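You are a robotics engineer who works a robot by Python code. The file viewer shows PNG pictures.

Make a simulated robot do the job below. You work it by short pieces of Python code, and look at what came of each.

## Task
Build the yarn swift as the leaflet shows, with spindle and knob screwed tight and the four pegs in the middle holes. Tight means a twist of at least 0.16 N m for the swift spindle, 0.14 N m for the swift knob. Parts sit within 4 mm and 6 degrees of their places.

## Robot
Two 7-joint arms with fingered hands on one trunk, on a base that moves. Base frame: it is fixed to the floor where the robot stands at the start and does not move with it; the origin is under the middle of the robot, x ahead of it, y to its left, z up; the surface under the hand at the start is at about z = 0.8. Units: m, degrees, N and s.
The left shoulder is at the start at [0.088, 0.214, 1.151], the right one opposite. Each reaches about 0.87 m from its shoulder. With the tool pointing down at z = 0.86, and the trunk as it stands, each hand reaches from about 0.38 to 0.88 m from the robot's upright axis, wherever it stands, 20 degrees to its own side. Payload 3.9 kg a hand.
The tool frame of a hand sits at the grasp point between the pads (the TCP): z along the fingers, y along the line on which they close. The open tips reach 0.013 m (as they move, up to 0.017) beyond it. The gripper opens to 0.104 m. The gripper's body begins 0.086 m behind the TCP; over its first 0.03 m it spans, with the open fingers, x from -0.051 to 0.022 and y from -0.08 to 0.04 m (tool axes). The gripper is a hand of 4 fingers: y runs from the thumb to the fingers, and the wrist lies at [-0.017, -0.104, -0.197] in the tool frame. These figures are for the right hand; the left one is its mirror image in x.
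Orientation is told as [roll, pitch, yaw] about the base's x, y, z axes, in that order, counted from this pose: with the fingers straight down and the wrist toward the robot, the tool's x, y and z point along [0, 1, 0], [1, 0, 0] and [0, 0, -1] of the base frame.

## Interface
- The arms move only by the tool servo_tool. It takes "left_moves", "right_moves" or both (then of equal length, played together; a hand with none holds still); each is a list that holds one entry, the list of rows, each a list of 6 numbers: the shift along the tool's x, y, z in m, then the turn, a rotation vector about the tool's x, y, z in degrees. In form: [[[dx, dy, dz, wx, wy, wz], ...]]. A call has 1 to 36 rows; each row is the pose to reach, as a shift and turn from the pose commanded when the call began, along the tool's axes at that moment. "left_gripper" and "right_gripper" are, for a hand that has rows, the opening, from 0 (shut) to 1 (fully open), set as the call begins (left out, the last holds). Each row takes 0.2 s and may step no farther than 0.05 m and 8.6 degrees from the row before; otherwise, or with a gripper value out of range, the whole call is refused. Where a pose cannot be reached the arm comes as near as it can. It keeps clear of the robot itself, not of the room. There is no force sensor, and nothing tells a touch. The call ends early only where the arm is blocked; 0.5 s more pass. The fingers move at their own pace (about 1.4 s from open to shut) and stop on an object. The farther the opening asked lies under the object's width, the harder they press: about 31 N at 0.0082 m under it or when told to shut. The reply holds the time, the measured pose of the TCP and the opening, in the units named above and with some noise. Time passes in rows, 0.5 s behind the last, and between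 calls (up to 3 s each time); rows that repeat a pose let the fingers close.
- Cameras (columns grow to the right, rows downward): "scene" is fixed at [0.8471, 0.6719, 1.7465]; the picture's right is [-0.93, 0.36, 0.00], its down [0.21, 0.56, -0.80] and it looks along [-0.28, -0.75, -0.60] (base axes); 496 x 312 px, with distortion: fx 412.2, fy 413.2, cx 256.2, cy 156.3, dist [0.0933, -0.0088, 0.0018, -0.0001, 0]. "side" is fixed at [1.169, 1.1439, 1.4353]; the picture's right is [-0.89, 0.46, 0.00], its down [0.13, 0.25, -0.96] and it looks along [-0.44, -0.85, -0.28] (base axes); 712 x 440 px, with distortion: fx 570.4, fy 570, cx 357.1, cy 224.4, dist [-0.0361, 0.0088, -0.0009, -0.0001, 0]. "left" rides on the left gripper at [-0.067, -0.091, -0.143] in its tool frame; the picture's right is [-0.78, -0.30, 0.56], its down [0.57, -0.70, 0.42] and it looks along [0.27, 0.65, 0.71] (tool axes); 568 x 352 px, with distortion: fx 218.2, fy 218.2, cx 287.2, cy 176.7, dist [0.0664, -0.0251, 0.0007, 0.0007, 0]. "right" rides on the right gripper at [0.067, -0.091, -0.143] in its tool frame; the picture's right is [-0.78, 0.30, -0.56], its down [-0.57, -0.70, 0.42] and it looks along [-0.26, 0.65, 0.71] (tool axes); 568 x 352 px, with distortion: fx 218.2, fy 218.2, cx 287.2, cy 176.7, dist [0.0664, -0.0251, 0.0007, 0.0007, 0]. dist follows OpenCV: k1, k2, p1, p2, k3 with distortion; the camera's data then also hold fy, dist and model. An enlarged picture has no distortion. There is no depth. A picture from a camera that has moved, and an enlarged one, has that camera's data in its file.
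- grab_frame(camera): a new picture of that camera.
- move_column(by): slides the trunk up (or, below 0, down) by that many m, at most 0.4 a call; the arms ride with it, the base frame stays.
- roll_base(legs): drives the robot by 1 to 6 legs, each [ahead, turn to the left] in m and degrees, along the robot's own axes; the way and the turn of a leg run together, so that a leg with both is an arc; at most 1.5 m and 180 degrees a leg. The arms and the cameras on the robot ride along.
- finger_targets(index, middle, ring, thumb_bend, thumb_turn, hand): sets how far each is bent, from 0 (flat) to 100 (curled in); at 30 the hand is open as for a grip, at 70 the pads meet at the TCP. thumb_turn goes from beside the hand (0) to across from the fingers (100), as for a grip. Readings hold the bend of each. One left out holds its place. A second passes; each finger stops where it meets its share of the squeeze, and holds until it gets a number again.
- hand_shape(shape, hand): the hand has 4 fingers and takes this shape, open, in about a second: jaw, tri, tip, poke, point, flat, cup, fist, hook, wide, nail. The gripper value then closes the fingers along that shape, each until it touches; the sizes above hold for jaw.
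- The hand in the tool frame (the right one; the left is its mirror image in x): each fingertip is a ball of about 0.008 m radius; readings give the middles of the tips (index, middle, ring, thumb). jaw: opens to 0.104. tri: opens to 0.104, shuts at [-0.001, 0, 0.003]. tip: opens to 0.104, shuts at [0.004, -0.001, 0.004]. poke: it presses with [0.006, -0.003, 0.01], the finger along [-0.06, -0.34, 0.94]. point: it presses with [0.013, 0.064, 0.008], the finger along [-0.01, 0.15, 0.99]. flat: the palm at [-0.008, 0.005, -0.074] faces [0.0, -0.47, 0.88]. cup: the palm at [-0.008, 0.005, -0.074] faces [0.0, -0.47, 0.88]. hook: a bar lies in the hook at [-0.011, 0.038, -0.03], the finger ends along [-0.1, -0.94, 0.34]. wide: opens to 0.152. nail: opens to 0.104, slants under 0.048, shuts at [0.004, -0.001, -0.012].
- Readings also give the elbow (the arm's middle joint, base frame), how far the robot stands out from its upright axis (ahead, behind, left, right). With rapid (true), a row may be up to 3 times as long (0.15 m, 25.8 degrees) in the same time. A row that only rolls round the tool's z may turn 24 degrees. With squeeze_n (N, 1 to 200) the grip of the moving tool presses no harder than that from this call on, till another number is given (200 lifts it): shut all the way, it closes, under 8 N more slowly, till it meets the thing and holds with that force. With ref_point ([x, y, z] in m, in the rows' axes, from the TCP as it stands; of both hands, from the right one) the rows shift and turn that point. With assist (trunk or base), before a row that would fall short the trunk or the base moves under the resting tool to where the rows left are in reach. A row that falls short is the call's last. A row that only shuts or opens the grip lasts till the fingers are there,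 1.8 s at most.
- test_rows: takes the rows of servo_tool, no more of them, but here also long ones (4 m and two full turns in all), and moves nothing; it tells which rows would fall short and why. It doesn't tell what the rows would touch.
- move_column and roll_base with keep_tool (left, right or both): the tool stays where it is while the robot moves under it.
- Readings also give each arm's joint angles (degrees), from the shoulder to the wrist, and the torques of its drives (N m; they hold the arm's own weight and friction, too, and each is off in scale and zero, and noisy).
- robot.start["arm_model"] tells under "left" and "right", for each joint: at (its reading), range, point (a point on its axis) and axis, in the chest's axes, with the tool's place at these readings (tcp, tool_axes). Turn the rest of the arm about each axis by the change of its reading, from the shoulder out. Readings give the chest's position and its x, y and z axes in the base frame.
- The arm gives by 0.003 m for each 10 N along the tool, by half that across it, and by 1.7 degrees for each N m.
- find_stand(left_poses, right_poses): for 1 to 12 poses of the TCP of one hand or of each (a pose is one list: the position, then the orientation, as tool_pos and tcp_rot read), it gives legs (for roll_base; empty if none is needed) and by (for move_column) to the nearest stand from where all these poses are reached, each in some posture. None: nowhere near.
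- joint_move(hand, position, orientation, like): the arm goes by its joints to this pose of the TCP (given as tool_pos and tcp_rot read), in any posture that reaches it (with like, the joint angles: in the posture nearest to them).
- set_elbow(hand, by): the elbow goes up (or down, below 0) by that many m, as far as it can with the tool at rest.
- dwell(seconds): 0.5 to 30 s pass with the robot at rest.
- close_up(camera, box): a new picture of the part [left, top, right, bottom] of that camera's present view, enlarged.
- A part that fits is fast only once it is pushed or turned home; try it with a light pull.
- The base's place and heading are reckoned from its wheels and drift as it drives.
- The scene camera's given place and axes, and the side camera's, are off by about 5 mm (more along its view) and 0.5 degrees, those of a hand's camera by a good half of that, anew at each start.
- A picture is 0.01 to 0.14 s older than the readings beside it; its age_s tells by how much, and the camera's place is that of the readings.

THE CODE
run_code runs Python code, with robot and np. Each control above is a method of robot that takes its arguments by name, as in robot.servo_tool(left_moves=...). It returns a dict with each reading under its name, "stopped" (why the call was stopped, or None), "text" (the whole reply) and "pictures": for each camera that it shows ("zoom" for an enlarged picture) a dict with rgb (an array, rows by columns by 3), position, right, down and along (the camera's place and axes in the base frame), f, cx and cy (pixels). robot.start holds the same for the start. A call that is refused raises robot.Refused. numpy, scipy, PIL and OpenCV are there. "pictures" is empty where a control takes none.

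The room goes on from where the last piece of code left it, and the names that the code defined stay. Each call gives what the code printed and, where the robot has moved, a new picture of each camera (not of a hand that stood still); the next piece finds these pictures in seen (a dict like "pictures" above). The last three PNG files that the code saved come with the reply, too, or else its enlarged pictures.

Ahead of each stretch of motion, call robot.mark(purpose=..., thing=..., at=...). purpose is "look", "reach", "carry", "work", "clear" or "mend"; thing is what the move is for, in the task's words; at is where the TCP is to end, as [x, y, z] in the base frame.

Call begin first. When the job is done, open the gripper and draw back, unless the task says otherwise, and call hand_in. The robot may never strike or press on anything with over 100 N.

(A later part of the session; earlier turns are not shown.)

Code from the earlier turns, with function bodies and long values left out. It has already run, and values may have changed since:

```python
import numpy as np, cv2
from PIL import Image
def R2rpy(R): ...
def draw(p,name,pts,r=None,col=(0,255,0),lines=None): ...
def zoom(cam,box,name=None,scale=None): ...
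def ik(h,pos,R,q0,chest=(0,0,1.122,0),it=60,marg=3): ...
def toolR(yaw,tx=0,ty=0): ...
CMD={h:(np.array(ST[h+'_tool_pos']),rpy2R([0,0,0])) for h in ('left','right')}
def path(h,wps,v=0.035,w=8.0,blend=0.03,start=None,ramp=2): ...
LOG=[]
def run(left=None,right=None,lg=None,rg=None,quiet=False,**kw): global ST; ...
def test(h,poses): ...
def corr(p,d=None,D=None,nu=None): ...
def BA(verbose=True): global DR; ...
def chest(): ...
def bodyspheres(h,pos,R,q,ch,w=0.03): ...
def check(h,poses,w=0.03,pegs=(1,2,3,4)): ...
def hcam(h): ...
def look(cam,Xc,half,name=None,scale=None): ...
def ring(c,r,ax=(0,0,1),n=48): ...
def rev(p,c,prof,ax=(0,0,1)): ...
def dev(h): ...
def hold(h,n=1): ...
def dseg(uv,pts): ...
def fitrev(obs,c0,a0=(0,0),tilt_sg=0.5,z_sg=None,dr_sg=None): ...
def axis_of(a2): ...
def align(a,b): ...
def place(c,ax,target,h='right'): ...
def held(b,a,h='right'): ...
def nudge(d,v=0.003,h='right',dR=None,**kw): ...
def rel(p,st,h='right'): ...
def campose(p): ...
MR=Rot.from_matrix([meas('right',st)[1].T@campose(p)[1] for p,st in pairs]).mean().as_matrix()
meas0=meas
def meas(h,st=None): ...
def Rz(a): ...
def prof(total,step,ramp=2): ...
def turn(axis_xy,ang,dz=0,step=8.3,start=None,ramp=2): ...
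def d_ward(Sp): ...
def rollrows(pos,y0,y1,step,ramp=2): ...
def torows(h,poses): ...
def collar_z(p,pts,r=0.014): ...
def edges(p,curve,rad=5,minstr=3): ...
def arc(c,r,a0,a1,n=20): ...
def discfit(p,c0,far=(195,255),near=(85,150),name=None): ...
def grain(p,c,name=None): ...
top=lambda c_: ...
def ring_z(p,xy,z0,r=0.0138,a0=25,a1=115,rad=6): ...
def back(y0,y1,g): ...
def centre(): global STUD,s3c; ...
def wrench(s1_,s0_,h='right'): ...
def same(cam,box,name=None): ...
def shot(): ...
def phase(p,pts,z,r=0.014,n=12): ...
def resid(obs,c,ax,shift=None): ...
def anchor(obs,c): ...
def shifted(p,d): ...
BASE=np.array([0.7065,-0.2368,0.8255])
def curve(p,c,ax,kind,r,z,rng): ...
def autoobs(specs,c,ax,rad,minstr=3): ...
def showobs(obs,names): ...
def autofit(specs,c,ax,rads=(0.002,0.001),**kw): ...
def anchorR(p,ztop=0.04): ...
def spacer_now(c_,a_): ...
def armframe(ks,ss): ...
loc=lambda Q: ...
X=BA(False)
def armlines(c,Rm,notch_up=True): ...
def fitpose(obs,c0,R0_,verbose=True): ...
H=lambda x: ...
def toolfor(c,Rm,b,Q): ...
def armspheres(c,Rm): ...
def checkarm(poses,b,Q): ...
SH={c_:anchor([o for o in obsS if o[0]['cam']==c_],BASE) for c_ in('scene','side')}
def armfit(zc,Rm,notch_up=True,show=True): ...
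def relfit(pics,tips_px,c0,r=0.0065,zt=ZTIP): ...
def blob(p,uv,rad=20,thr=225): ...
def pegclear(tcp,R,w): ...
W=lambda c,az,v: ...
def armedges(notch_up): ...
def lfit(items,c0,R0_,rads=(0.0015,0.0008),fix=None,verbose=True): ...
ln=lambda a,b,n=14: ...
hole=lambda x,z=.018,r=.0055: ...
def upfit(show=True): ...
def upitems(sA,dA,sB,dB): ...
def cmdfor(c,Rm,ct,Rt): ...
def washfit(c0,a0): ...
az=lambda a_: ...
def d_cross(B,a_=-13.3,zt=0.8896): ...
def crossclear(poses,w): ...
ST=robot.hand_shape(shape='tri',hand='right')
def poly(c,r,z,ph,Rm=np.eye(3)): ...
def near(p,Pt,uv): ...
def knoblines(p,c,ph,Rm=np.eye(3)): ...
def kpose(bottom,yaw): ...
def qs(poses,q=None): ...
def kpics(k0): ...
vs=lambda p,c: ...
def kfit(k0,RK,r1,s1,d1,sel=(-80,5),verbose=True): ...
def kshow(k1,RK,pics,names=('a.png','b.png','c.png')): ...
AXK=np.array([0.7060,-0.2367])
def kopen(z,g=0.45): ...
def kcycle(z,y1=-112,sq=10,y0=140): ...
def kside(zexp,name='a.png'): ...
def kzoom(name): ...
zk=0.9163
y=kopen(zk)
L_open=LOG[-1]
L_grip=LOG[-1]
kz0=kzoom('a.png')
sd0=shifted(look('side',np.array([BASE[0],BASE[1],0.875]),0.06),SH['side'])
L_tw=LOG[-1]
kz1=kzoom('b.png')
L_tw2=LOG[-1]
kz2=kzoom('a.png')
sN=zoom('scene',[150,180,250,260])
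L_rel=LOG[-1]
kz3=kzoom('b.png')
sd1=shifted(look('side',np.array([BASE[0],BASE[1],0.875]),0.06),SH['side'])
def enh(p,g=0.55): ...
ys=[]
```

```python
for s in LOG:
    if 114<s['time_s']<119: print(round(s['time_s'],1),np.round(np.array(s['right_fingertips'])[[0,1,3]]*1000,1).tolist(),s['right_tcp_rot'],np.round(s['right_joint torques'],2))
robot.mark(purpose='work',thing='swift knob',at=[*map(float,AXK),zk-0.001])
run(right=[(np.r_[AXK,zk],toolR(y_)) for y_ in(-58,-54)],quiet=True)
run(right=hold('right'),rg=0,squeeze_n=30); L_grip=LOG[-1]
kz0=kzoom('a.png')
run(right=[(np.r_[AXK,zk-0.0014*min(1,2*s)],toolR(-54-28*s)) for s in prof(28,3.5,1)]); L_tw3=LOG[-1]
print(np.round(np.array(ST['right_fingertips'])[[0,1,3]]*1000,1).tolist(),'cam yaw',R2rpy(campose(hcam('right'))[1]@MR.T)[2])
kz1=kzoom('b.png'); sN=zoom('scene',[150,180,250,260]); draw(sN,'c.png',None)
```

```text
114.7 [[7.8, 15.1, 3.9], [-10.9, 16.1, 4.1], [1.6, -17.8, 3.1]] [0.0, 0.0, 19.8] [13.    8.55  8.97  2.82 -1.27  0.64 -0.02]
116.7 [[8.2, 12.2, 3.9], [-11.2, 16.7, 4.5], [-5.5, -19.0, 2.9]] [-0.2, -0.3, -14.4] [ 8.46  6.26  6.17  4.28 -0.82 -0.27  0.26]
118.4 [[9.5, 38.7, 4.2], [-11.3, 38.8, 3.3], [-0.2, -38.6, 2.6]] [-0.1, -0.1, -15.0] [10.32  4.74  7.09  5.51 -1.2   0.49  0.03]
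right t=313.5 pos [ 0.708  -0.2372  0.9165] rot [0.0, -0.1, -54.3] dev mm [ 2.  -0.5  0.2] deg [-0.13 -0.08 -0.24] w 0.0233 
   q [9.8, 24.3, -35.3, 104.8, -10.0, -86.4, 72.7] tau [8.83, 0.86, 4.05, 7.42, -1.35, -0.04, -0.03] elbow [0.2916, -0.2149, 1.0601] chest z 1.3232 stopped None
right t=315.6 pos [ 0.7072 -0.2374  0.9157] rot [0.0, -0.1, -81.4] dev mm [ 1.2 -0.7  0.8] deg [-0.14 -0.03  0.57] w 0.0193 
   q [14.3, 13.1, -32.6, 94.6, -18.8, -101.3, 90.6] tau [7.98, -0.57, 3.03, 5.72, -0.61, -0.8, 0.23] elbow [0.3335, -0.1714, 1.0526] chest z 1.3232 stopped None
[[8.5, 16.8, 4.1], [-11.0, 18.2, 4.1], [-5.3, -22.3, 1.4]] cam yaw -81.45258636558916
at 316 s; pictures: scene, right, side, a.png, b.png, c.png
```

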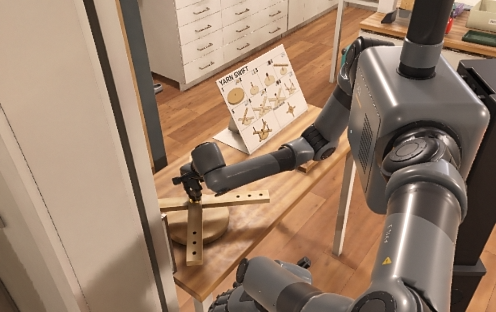

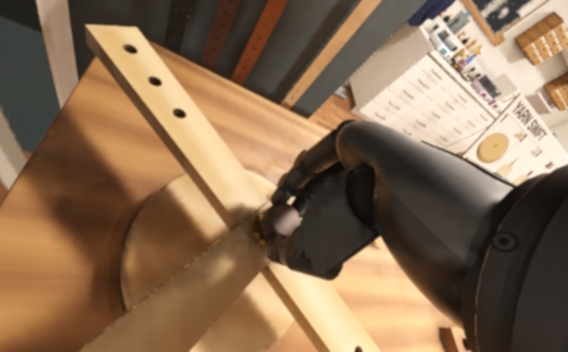

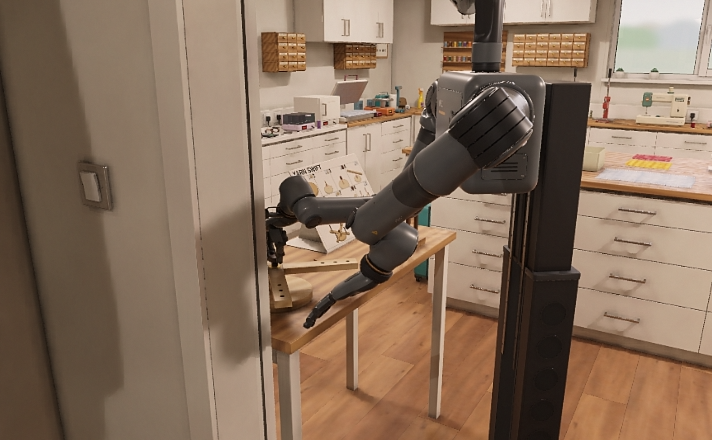

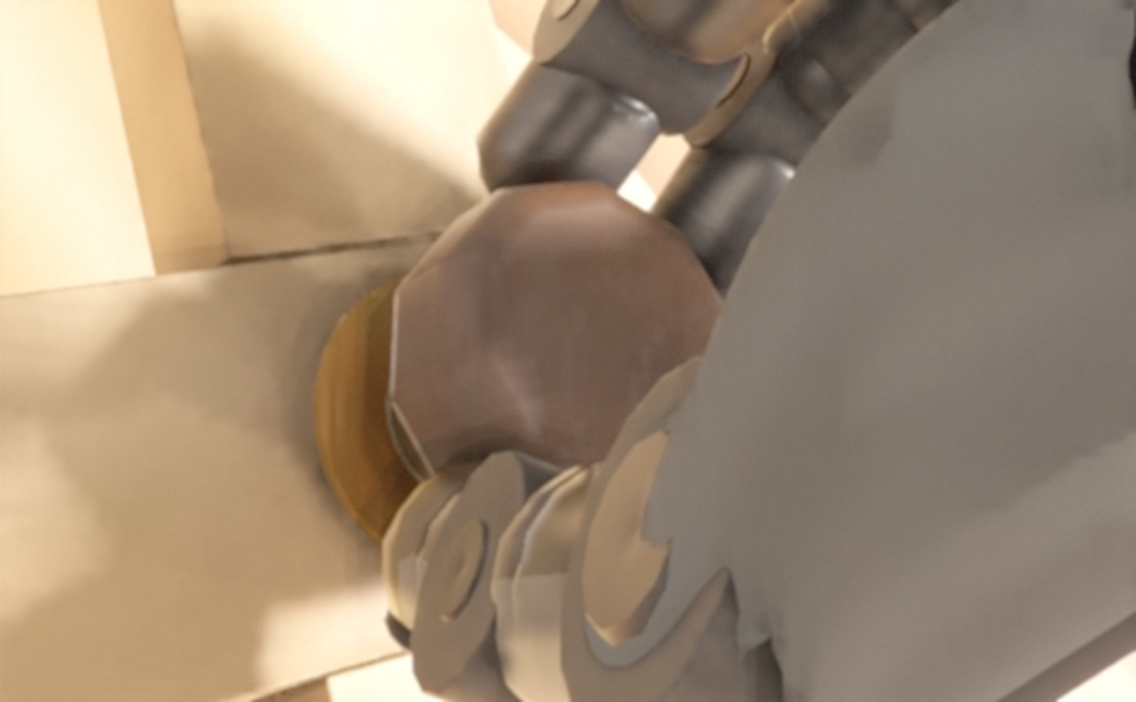

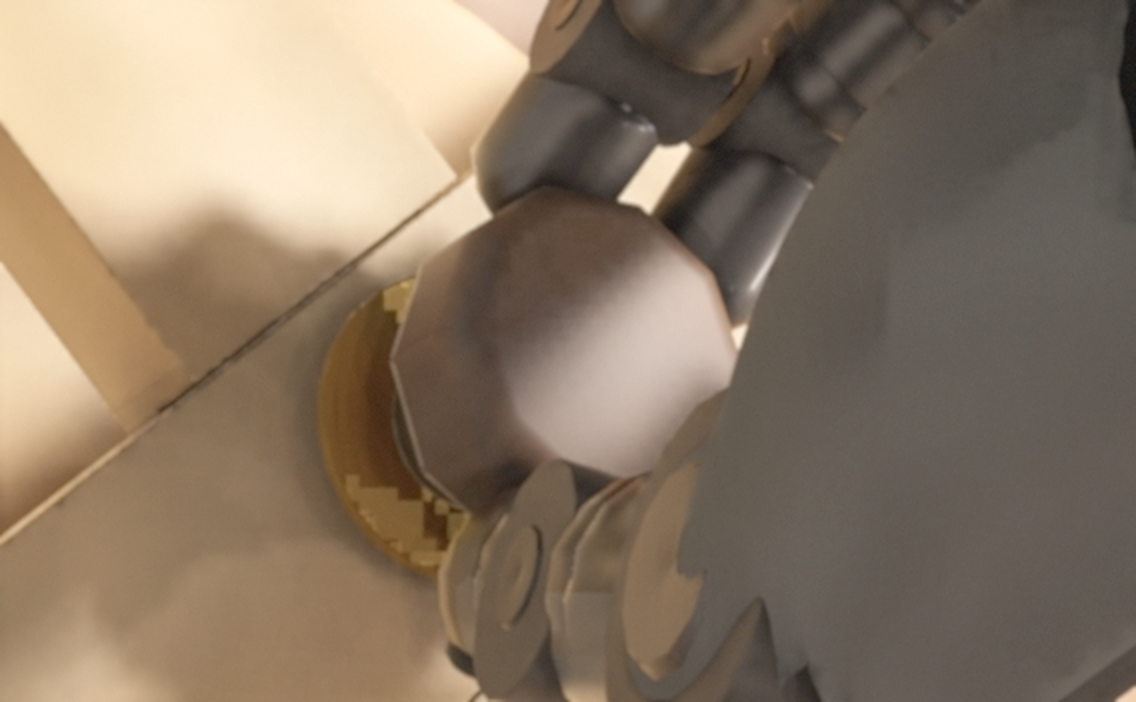

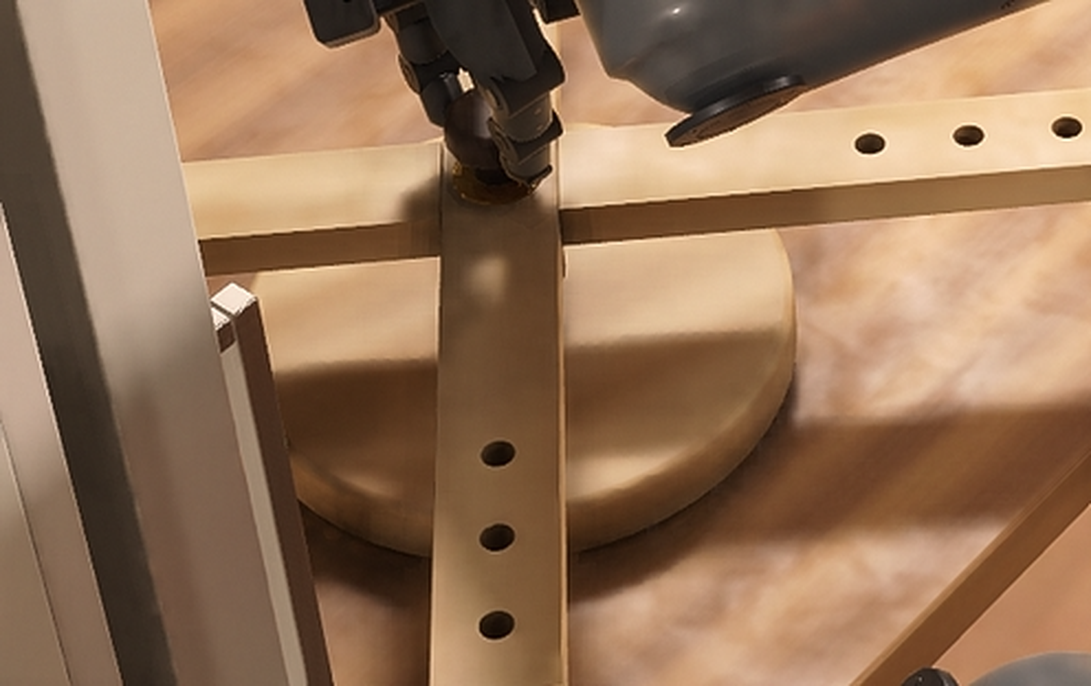

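```python
robot.mark(purpose='clear',thing='swift knob',at=[*map(float,AXK),0.96])
run(right=hold('right'),rg=0.45); L_rel=LOG[-1]
print('twist',wrench(L_tw3,L_rel),'cam yaw',R2rpy(campose(hcam('right'))[1]@MR.T)[2])
for i in range(4): print(X['peg%d'%(i+1)].round(4))
z1=corr(look('scene',np.array([0.196,-0.406,0.87]),0.085)); draw(z1,'a.png',[X['peg%d'%(i+1)] for i in range(4)])
kside(0.8926,'b.png')
```

```text
right t=317.1 pos [ 0.7064 -0.2366  0.9143] rot [-0.2, 0.0, -82.2] dev mm [ 0.4  0.1 -0.6] deg [-0.01  0.22 -0.16] w 0.0475 
   q [14.3, 12.8, -32.5, 94.2, -18.8, -101.7, 91.1] tau [11.06, -0.55, 3.15, 7.77, -1.52, 0.13, 0.02] elbow [0.3392, -0.1723, 1.0507] chest z 1.3232 stopped None
twist (array([-2.7,  0.9, -4.5]), array([ 0.04,  0.04, -0.48]), array([0.86, 0.1 ])) cam yaw -82.11890613518159
[ 0.2726 -0.3605  0.9247]
[ 0.221  -0.391   0.9247]
[ 0.1698 -0.4217  0.9246]
[ 0.1186 -0.4517  0.9247]
knob bottom z 0.89275 res 1.96
at 317 s; pictures: scene, right, side, a.png, b.png
```

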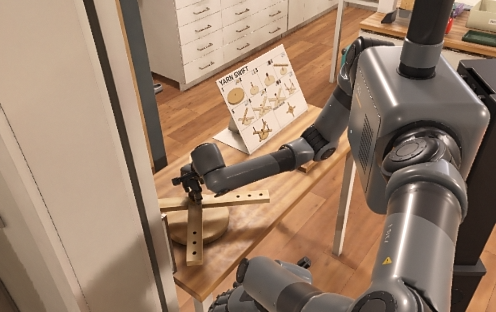

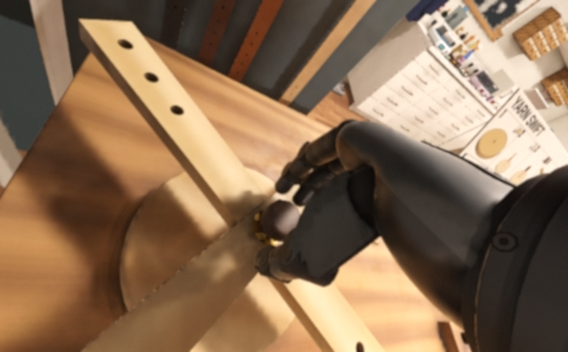

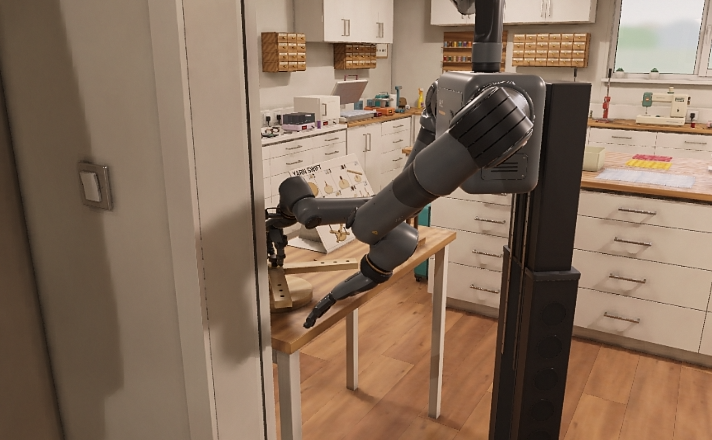

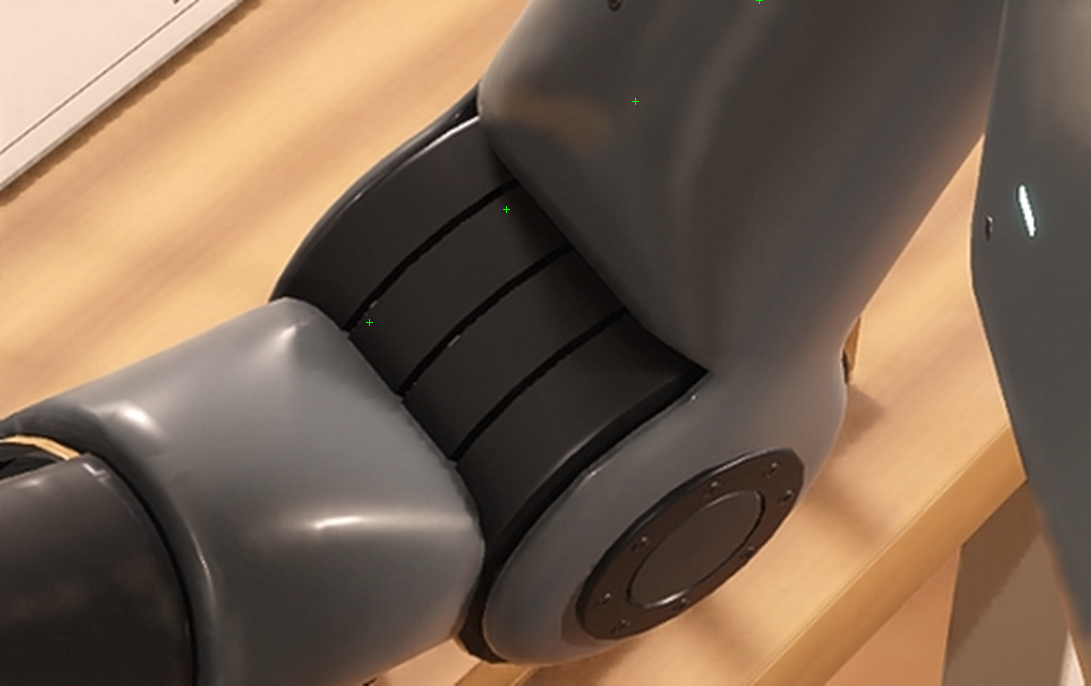

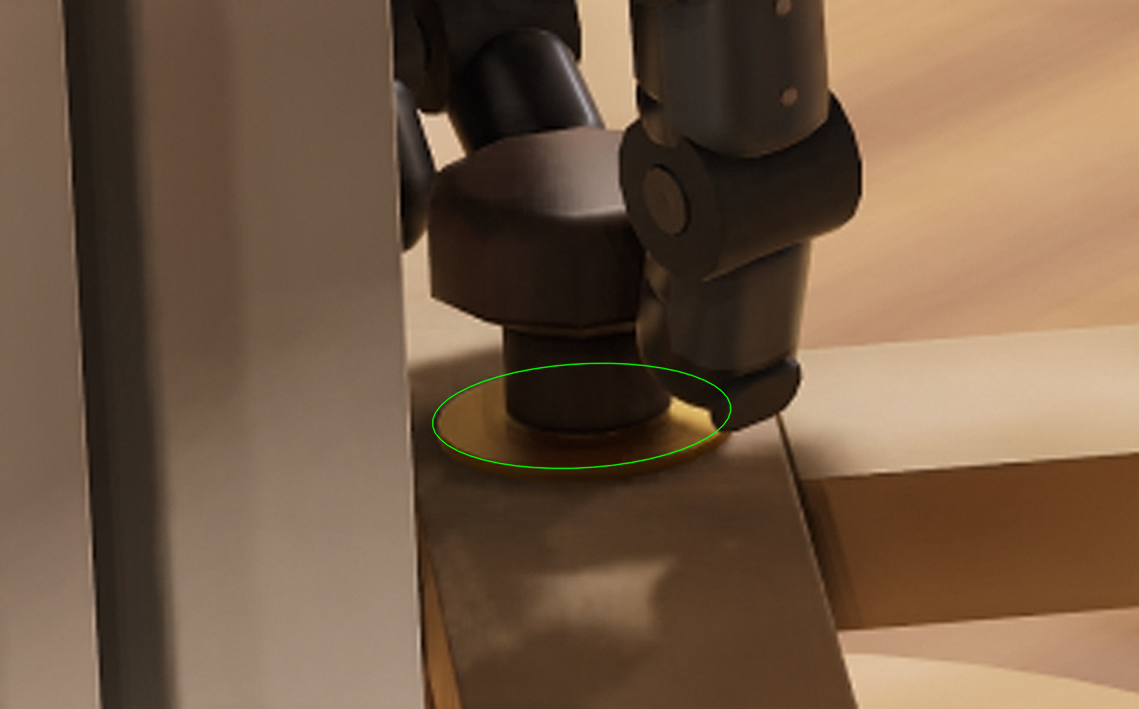

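```python
pc,Rc=CMD['right']; p1=np.r_[AXK+[-0.0005,0],zk]; dv=np.array([0.0055,0.02,0])
robot.mark(purpose='mend',thing='swift base',at=[float(x) for x in p1+dv])
run(right=[(p1,toolR(-78))]*2,rg=0,squeeze_n=20,quiet=True); run(right=hold('right'),quiet=True) if ST['right_grip_width']>0.03 else None
print(ST['right_grip_width']); L0=LOG[-1]
run(right=path('right',[(p1+dv,toolR(-78),0.004)],ramp=2)); print(wrench(LOG[-1],L0))
sN=zoom('scene',[150,180,250,260]); draw(sN,'c.png',None)
d1=shifted(look('side',np.array([BASE[0],BASE[1]+0.02,0.86]),0.07),SH['side']); draw(d1,'b.png',None)
```

```text
0.025
right t=321.3 pos [ 0.7116 -0.2235  0.9159] rot [-0.1, -0.2, -78.4] dev mm [ 0.6 -6.8 -0.4] deg [-0.23  0.03 -0.34] w 0.0235 
   q [14.6, 13.3, -34.9, 95.2, -18.4, -101.0, 89.9] tau [8.84, -6.52, -0.87, 7.18, 0.86, 0.99, 0.09] elbow [0.3394, -0.1717, 1.0521] chest z 1.3218 stopped None
(array([ 2.3, 10.2, -3.5]), array([-0.07, -0.04, -0.15]), array([0.86, 0.1 ]))
at 321 s; pictures: scene, right, side, c.png, b.png
```

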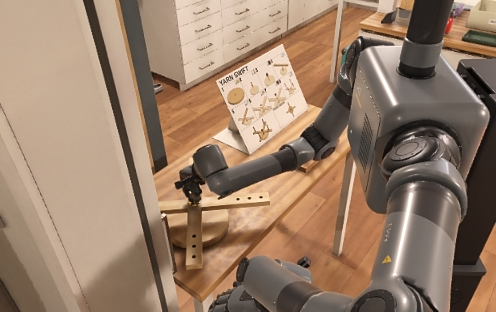

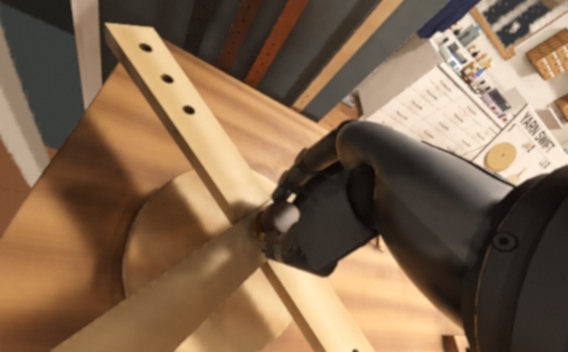

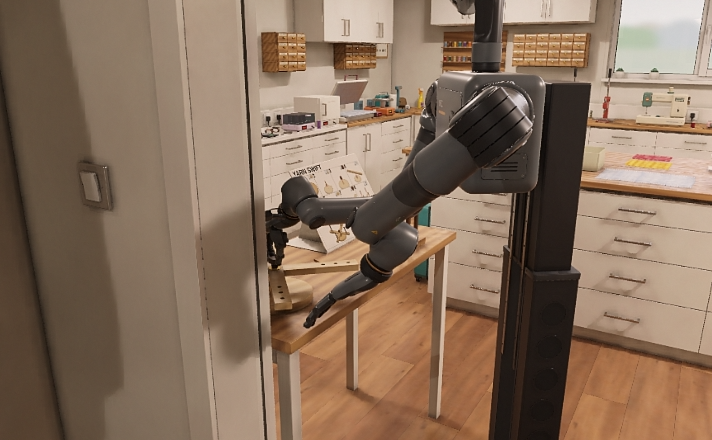

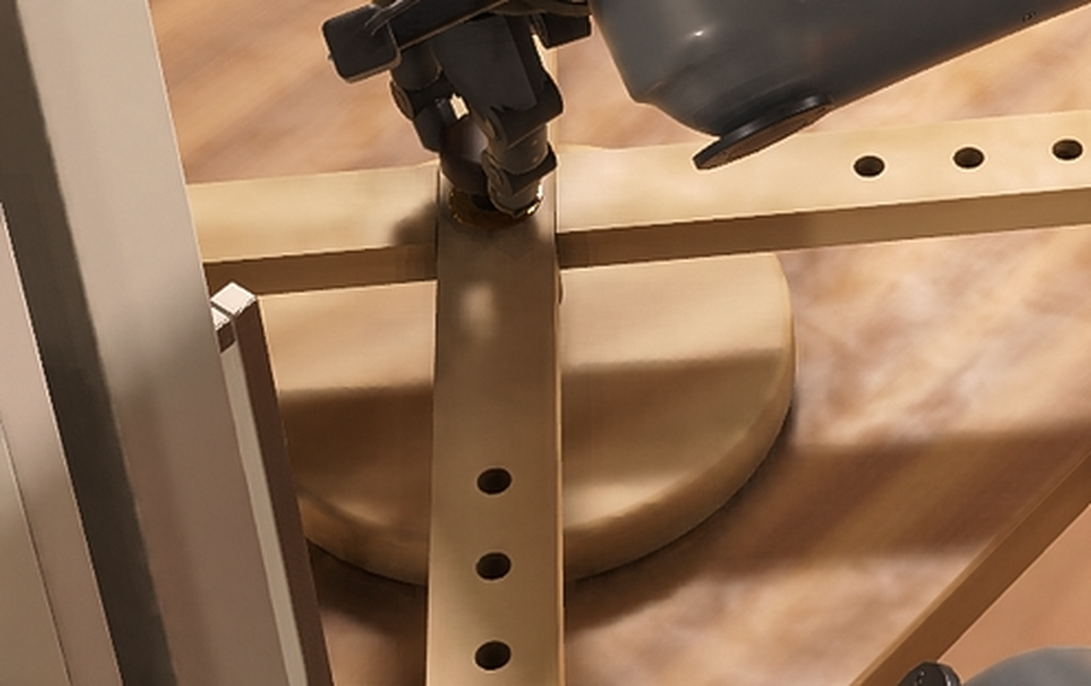

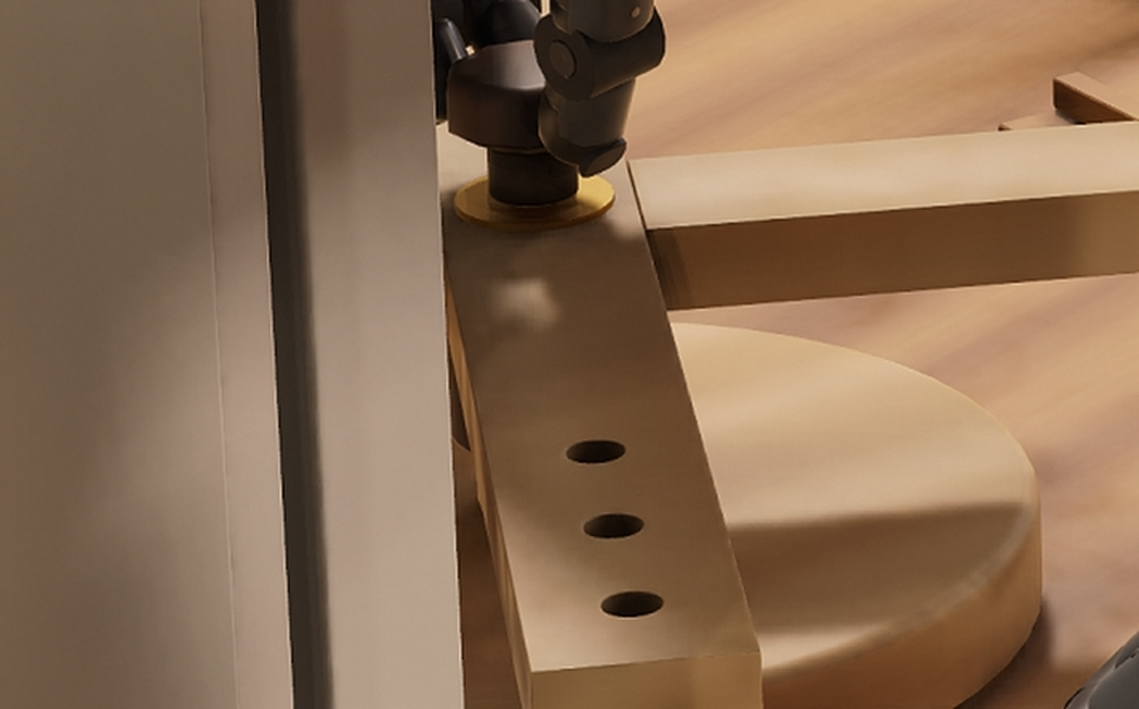

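```python
pr=np.array([0.7102,-0.2236,zk])
robot.mark(purpose='clear',thing='swift knob',at=[0.71,-0.224,0.96])
run(right=path('right',[(pr,toolR(-78),0.004)],ramp=1),quiet=True)
run(right=hold('right'),rg=0.45)
def crossfit(cU,azU,cL_=None,azL=None,show=True):
    cL_=cU if cL_ is None else cL_; azL=azU-90 if azL is None else azL
    RU_=Rz(azU); RL_=Rz(azL); out={}
    sB=shifted(look('scene',cU+RU_@[0.165,0,0.018],0.05),SH['scene']); dB=shifted(look('side',cU+RU_@[0.165,0,0.018],0.04),SH['side'])
    sC=shifted(look('scene',cL_+RL_@[-0.165,0,0.018],0.04),SH['scene']); dC=shifted(look('side',cL_+RL_@[-0.165,0,0.018],0.04),SH['side'])
    return sB,dB,sC,dC
cX=np.array([0.7097,-0.2245,0.8716]); pics=crossfit(cX,75.3)
for p,n in zip(pics[:3],('a.png','b.png','c.png')): draw(p,n,None,lines=armlines(cX,Rz(75.3),False)+armlines(cX,Rz(-14.7)))
```

```text
right t=323.8 pos [ 0.7109 -0.2252  0.9157] rot [-0.1, 0.3, -78.0] dev mm [ 0.7 -1.6 -0.6] deg [ 0.2   0.1  -0.04] w 0.0474 
   q [14.3, 13.6, -34.5, 95.5, -17.9, -100.5, 89.5] tau [11.07, -0.05, 3.49, 7.55, -1.43, 0.11, 0.01] elbow [0.3349, -0.173, 1.0495] chest z 1.321 stopped None
at 324 s; pictures: scene, right, side, a.png, b.png, c.png
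```

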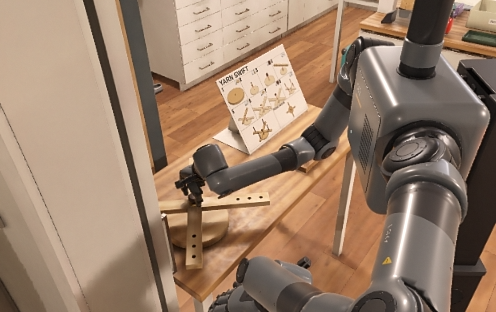

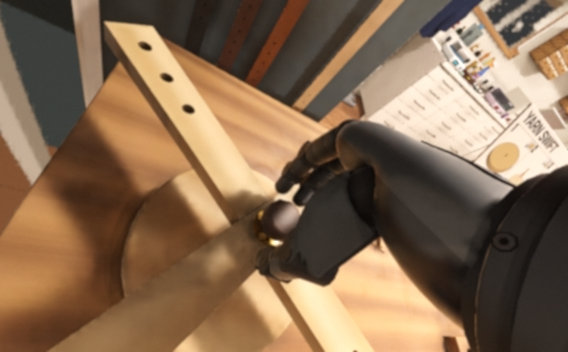

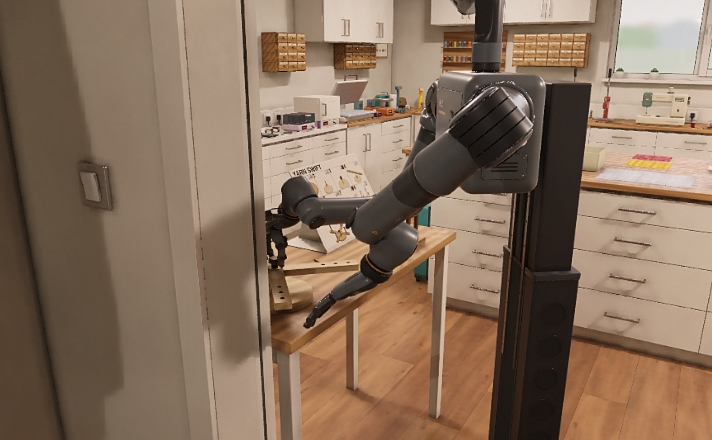

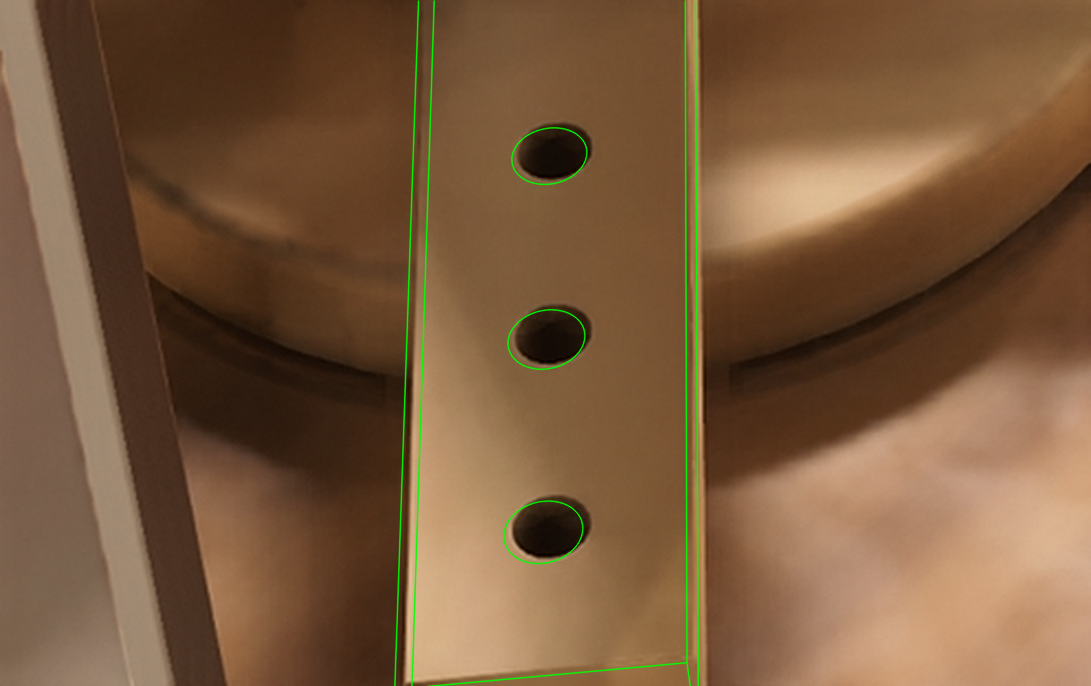

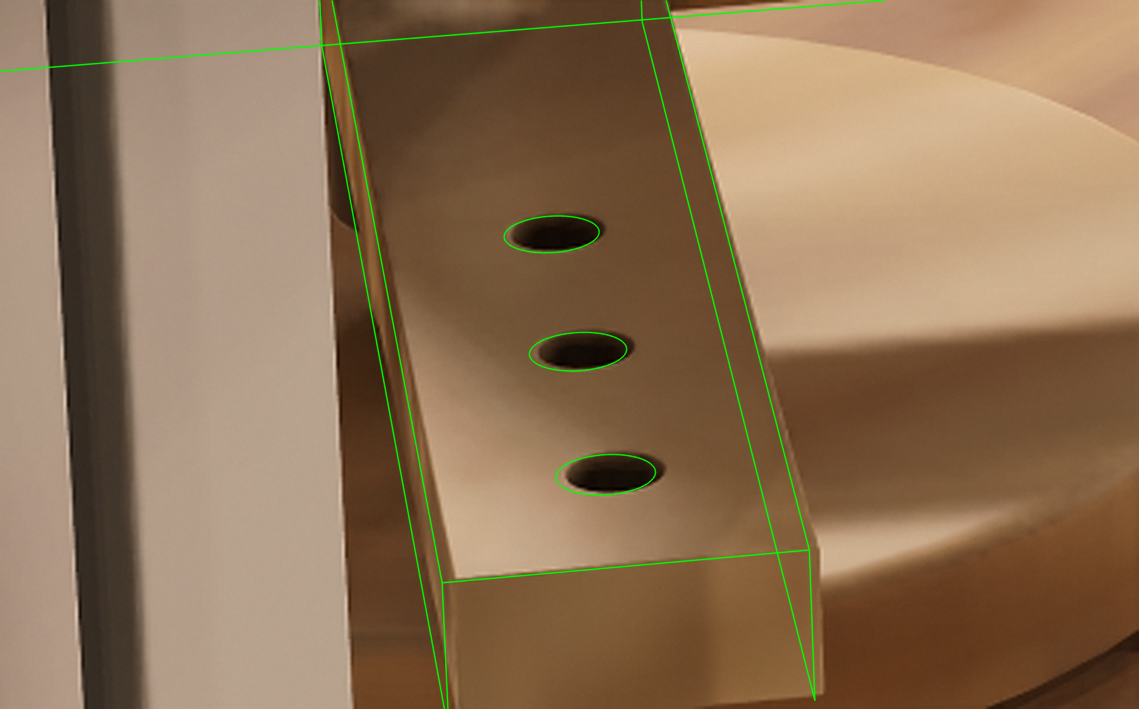

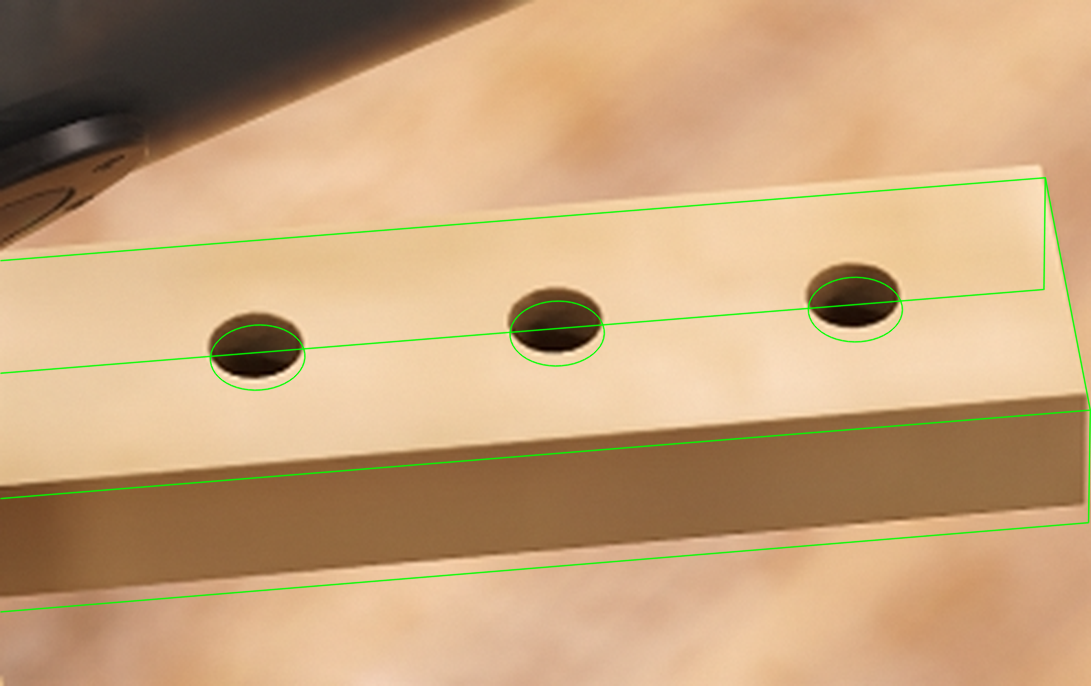

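```python
sB,dB,sC,dC=pics
cU,RU=lfit([(p,hole(x)) for p in(sB,dB) for x in(.13,.165,.2)],cX,Rz(75.5),rads=(0.002,0.001),fix=[.002,.002,.001,.003,.005,.05])
cL,RL=lfit([(p,hole(x)) for p in(sC,dC) for x in(-.13,-.165,-.2)]+[(sC,ln([-.12,y,.018],[-.22,y,.018])) for y in(-.02,.02)],cU,Rz(-14.1),rads=(0.002,0.001),fix=[.001,.001,.001,.003,.005,.05])
HO={'far':cL+RL@[.165,0,.018],'near':cL+RL@[-.165,0,.018],'left':cU+RU@[.165,0,.018],'right':cU+RU@[-.165,0,.018]}; print({k:v.round(4).tolist() for k,v in HO.items()})
CB=(cU+cL)/2; print(CB,'moved',np.linalg.norm(CB[:2]-[0.7401,-0.2014]))
q0=np.array(ST['right_joint angles'])
for dz in(0,0.1):
    ch=np.array(chest(),float); ch[2]+=dz
    for nm,P_ in(('peg1',np.r_[X['peg1'][:2],0.92]),('peg1 up',np.r_[X['peg1'][:2],0.97]),('peg4',np.r_[X['peg4'][:2],0.92]),('peg4 up',np.r_[X['peg4'][:2],1.06]),('near',HO['near']+[0,0,0.12]),('far',HO['far']+[0,0,0.12]),('left',HO['left']+[0,0,0.12]),('right',HO['right']+[0,0,0.12])):
        s=''
        for yw in(-90,-60,-30,0,30):
            q,e=ik('right',P_,toolR(yw),[-30,40,0,110,20,-60,20],ch,80); s+=' | %d: e%.0f q4 %.0f q6 %.0f q1 %.0f'%(yw,e*1000,q[3],q[5],q[0])
        print(dz,nm,s)
```

```text
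c-BASE mm [ 2.69 11.42 45.96] z 0.8715 rpy [ 0.41  0.02 75.59] med res 0.19 sd [0.16 0.08 0.12] [0.07 0.24 0.05]
c-BASE mm [ 2.95 11.07 46.  ] z 0.8715 rpy [  0.51  -0.02 -14.37] med res 0.19 sd [0.1  0.3  0.21] [0.1  0.07 0.1 ]
{'far': [0.8692, -0.2668, 0.8896], 'near': [0.5496, -0.1849, 0.8894], 'left': [0.7504, -0.0656, 0.8894], 'right': [0.6683, -0.3852, 0.8895]}
[ 0.7093 -0.2256  0.8715] moved 0.039125626383114356
0 peg1  | -90: e0 q4 139 q6 -62 q1 -54 | -60: e0 q4 141 q6 -52 q1 -59 | -30: e0 q4 138 q6 -61 q1 -55 | 0: e0 q4 131 q6 -67 q1 -57 | 30: e0 q4 123 q6 -74 q1 -57
0 peg1 up  | -90: e59 q4 141 q6 -70 q1 -53 | -60: e69 q4 141 q6 -56 q1 -63 | -30: e34 q4 141 q6 -61 q1 -61 | 0: e0 q4 137 q6 -75 q1 -56 | 30: e0 q4 128 q6 -81 q1 -57
0 peg4  | -90: e0 q4 125 q6 -53 q1 -56 | -60: e0 q4 122 q6 -53 q1 -56 | -30: e0 q4 112 q6 -65 q1 -55 | 0: e0 q4 100 q6 -76 q1 -57 | 30: e0 q4 90 q6 -86 q1 -58
0 peg4 up  | -90: e0 q4 139 q6 -95 q1 -21 | -60: e0 q4 134 q6 -72 q1 -56 | -30: e0 q4 123 q6 -81 q1 -57 | 0: e0 q4 111 q6 -93 q1 -57 | 30: e0 q4 102 q6 -105 q1 -58
0 near  | -90: e0 q4 126 q6 -107 q1 -16 | -60: e0 q4 138 q6 -99 q1 -19 | -30: e18 q4 141 q6 -80 q1 -32 | 0: e39 q4 141 q6 -94 q1 -23 | 30: e6 q4 141 q6 -112 q1 -10
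0 far  | -90: e0 q4 50 q6 -99 q1 52 | -60: e0 q4 71 q6 -89 q1 42 | -30: e0 q4 81 q6 -76 q1 37 | 0: e0 q4 82 q6 -68 q1 38 | 30: e0 q4 72 q6 -68 q1 46
0 left  | -90: e25 q4 80 q6 -112 q1 23 | -60: e0 q4 96 q6 -107 q1 18 | -30: e0 q4 110 q6 -96 q1 18 | 0: e0 q4 117 q6 -84 q1 19 | 30: e0 q4 116 q6 -75 q1 24
0 right  | -90: e0 q4 100 q6 -106 q1 17 | -60: e0 q4 111 q6 -92 q1 10 | -30: e0 q4 115 q6 -77 q1 5 | 0: e0 q4 111 q6 -67 q1 5 | 30: e0 q4 101 q6 -70 q1 13
0.1 peg1  | -90: e0 q4 120 q6 -49 q1 -53 | -60: e0 q4 121 q6 -33 q1 -59 | -30: e0 q4 122 q6 -35 q1 -59 | 0: e0 q4 116 q6 -41 q1 -59 | 30: e0 q4 107 q6 -47 q1 -57
0.1 peg1 up  | -90: e0 q4 130 q6 -55 q1 -56 | -60: e0 q4 132 q6 -43 q1 -59 | -30: e0 q4 131 q6 -49 q1 -58 | 0: e0 q4 124 q6 -57 q1 -58 | 30: e0 q4 116 q6 -61 q1 -58
0.1 peg4  | -90: e0 q4 108 q6 -37 q1 -55 | -60: e0 q4 106 q6 -33 q1 -58 | -30: e0 q4 97 q6 -46 q1 -57 | 0: e0 q4 84 q6 -58 q1 -56 | 30: e0 q4 74 q6 -72 q1 -50
0.1 peg4 up  | -90: e0 q4 131 q6 -59 q1 -56 | -60: e0 q4 126 q6 -60 q1 -55 | -30: e0 q4 116 q6 -70 q1 -56 | 0: e0 q4 104 q6 -82 q1 -56 | 30: e0 q4 95 q6 -92 q1 -58
0.1 near  | -90: e0 q4 116 q6 -97 q1 -21 | -60: e0 q4 126 q6 -81 q1 -27 | -30: e0 q4 133 q6 -67 q1 -30 | 0: e0 q4 136 q6 -58 q1 -28 | 30: e0 q4 134 q6 -52 q1 -20
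0.1 far  | -90: e0 q4 32 q6 -83 q1 53 | -60: e0 q4 57 q6 -75 q1 39 | -30: e0 q4 68 q6 -62 q1 33 | 0: e0 q4 70 q6 -55 q1 35 | 30: e0 q4 59 q6 -57 q1 45
0.1 left  | -90: e0 q4 71 q6 -106 q1 20 | -60: e0 q4 86 q6 -93 q1 12 | -30: e0 q4 98 q6 -79 q1 9 | 0: e0 q4 105 q6 -69 q1 11 | 30: e0 q4 106 q6 -63 q1 18
0.1 right  | -90: e0 q4 89 q6 -92 q1 12 | -60: e0 q4 99 q6 -77 q1 5 | -30: e0 q4 104 q6 -63 q1 1 | 0: e0 q4 101 q6 -55 q1 4 | 30: e0 q4 91 q6 -61 q1 13
at 324 s; pictures: none, as the robot has not moved
```

```python
robot.mark(purpose='clear',thing='swift knob',at=[0.71,-0.224,1.046])
z0=ST['chest position'][2]
ST=robot.move_column(by=0.13,keep_tool='left'); print(ST['stopped'],ST['chest position'],z0,ST['right_tool_pos'],ST['right_tcp_rot'],ST['left_tool_pos'],ST['left_elbow'],ST['trunk travel left (down, up)'])
CMD['right']=(CMD['right'][0]+[0,0,0.13],CMD['right'][1]); print(dev('right'),meas0('right')[0]-CMD['right'][0])
Rp=toolR(-30,-1.5); bP=np.array([-0.0012,-0.001,0.0035])
tp_=np.r_[X['peg1'][:2],0.9165]-Rp@bP
ps=path('right',[(np.array([0.45,-0.33,1.0]),toolR(-45),0.045),(tp_+[0.02,0.005,0.05],Rp,0.04),(tp_+[0,0,0.03],Rp,0.015)],ramp=2)
check('right',ps,w=0.04,pegs=(2,3,4)); test('right',ps)
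```

```text
None [0.277, 0.1399, 1.4519] 1.321 [0.7111, -0.224, 1.0454] [-0.1, 0.3, -78.0] [0.682, 0.1973, 0.8987] [0.6208, 0.5131, 1.3481] [-0.905, 0.035]
[ 0.0018 -0.0011 -0.0005] [ 0.0009 -0.0004 -0.0009]
rows 15 min clearance leaflet/pegs/wardrobe [0.187 0.041 0.123] at rows [ 8 14  0] ik err 0.0002 q end [-56.  10.  21. 122.  51. -40. -32.]
every row is in reach
right fingertips at the last pose, as now bent (base frame): [[0.306, -0.366, 0.947], [0.296, -0.384, 0.947], [0.252, -0.381, 1.004], [0.247, -0.343, 0.946]]
at 326 s; pictures: scene, right, side
```

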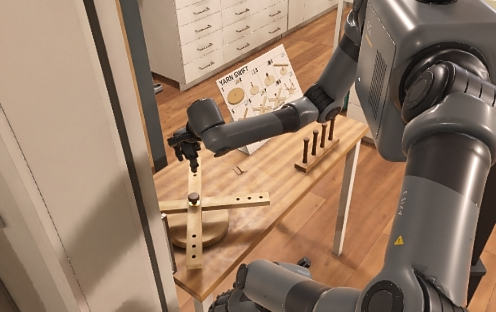

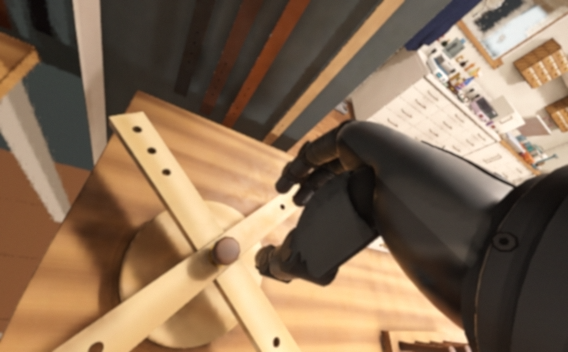

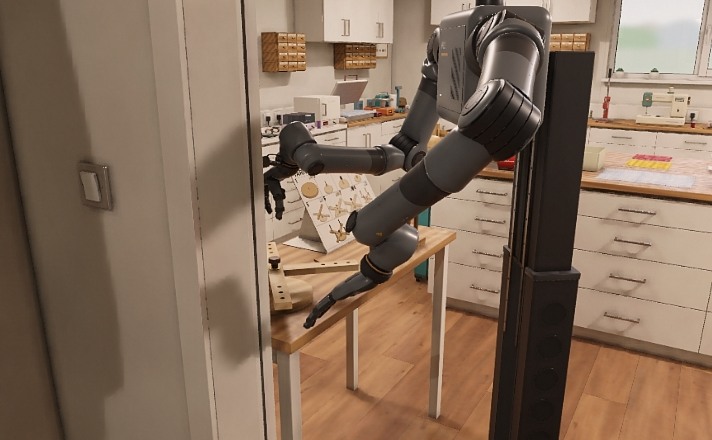

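```python
P1=X['peg1'].copy(); P1[2]=0.8225
PEGP=[(0.0105,0.089,0.100),(0.0075,0.02,0.08),(0.009,0.0,0.004)]
z1=corr(look('scene',P1+[0,0,0.085],0.03)); z2=corr(look('scene',P1+[0,0,0.012],0.03)); z3=corr(look('scene',np.array([0.196,-0.406,0.87]),0.085))
draw(z1,'a.png',None,lines=rev(z1,P1,PEGP)); draw(z2,'b.png',None,lines=rev(z2,P1,PEGP)); draw(z3,'c.png',[X['peg%d'%(i+1)] for i in range(4)])
```

```text
at 326 s; pictures: a.png, b.png, c.png
```

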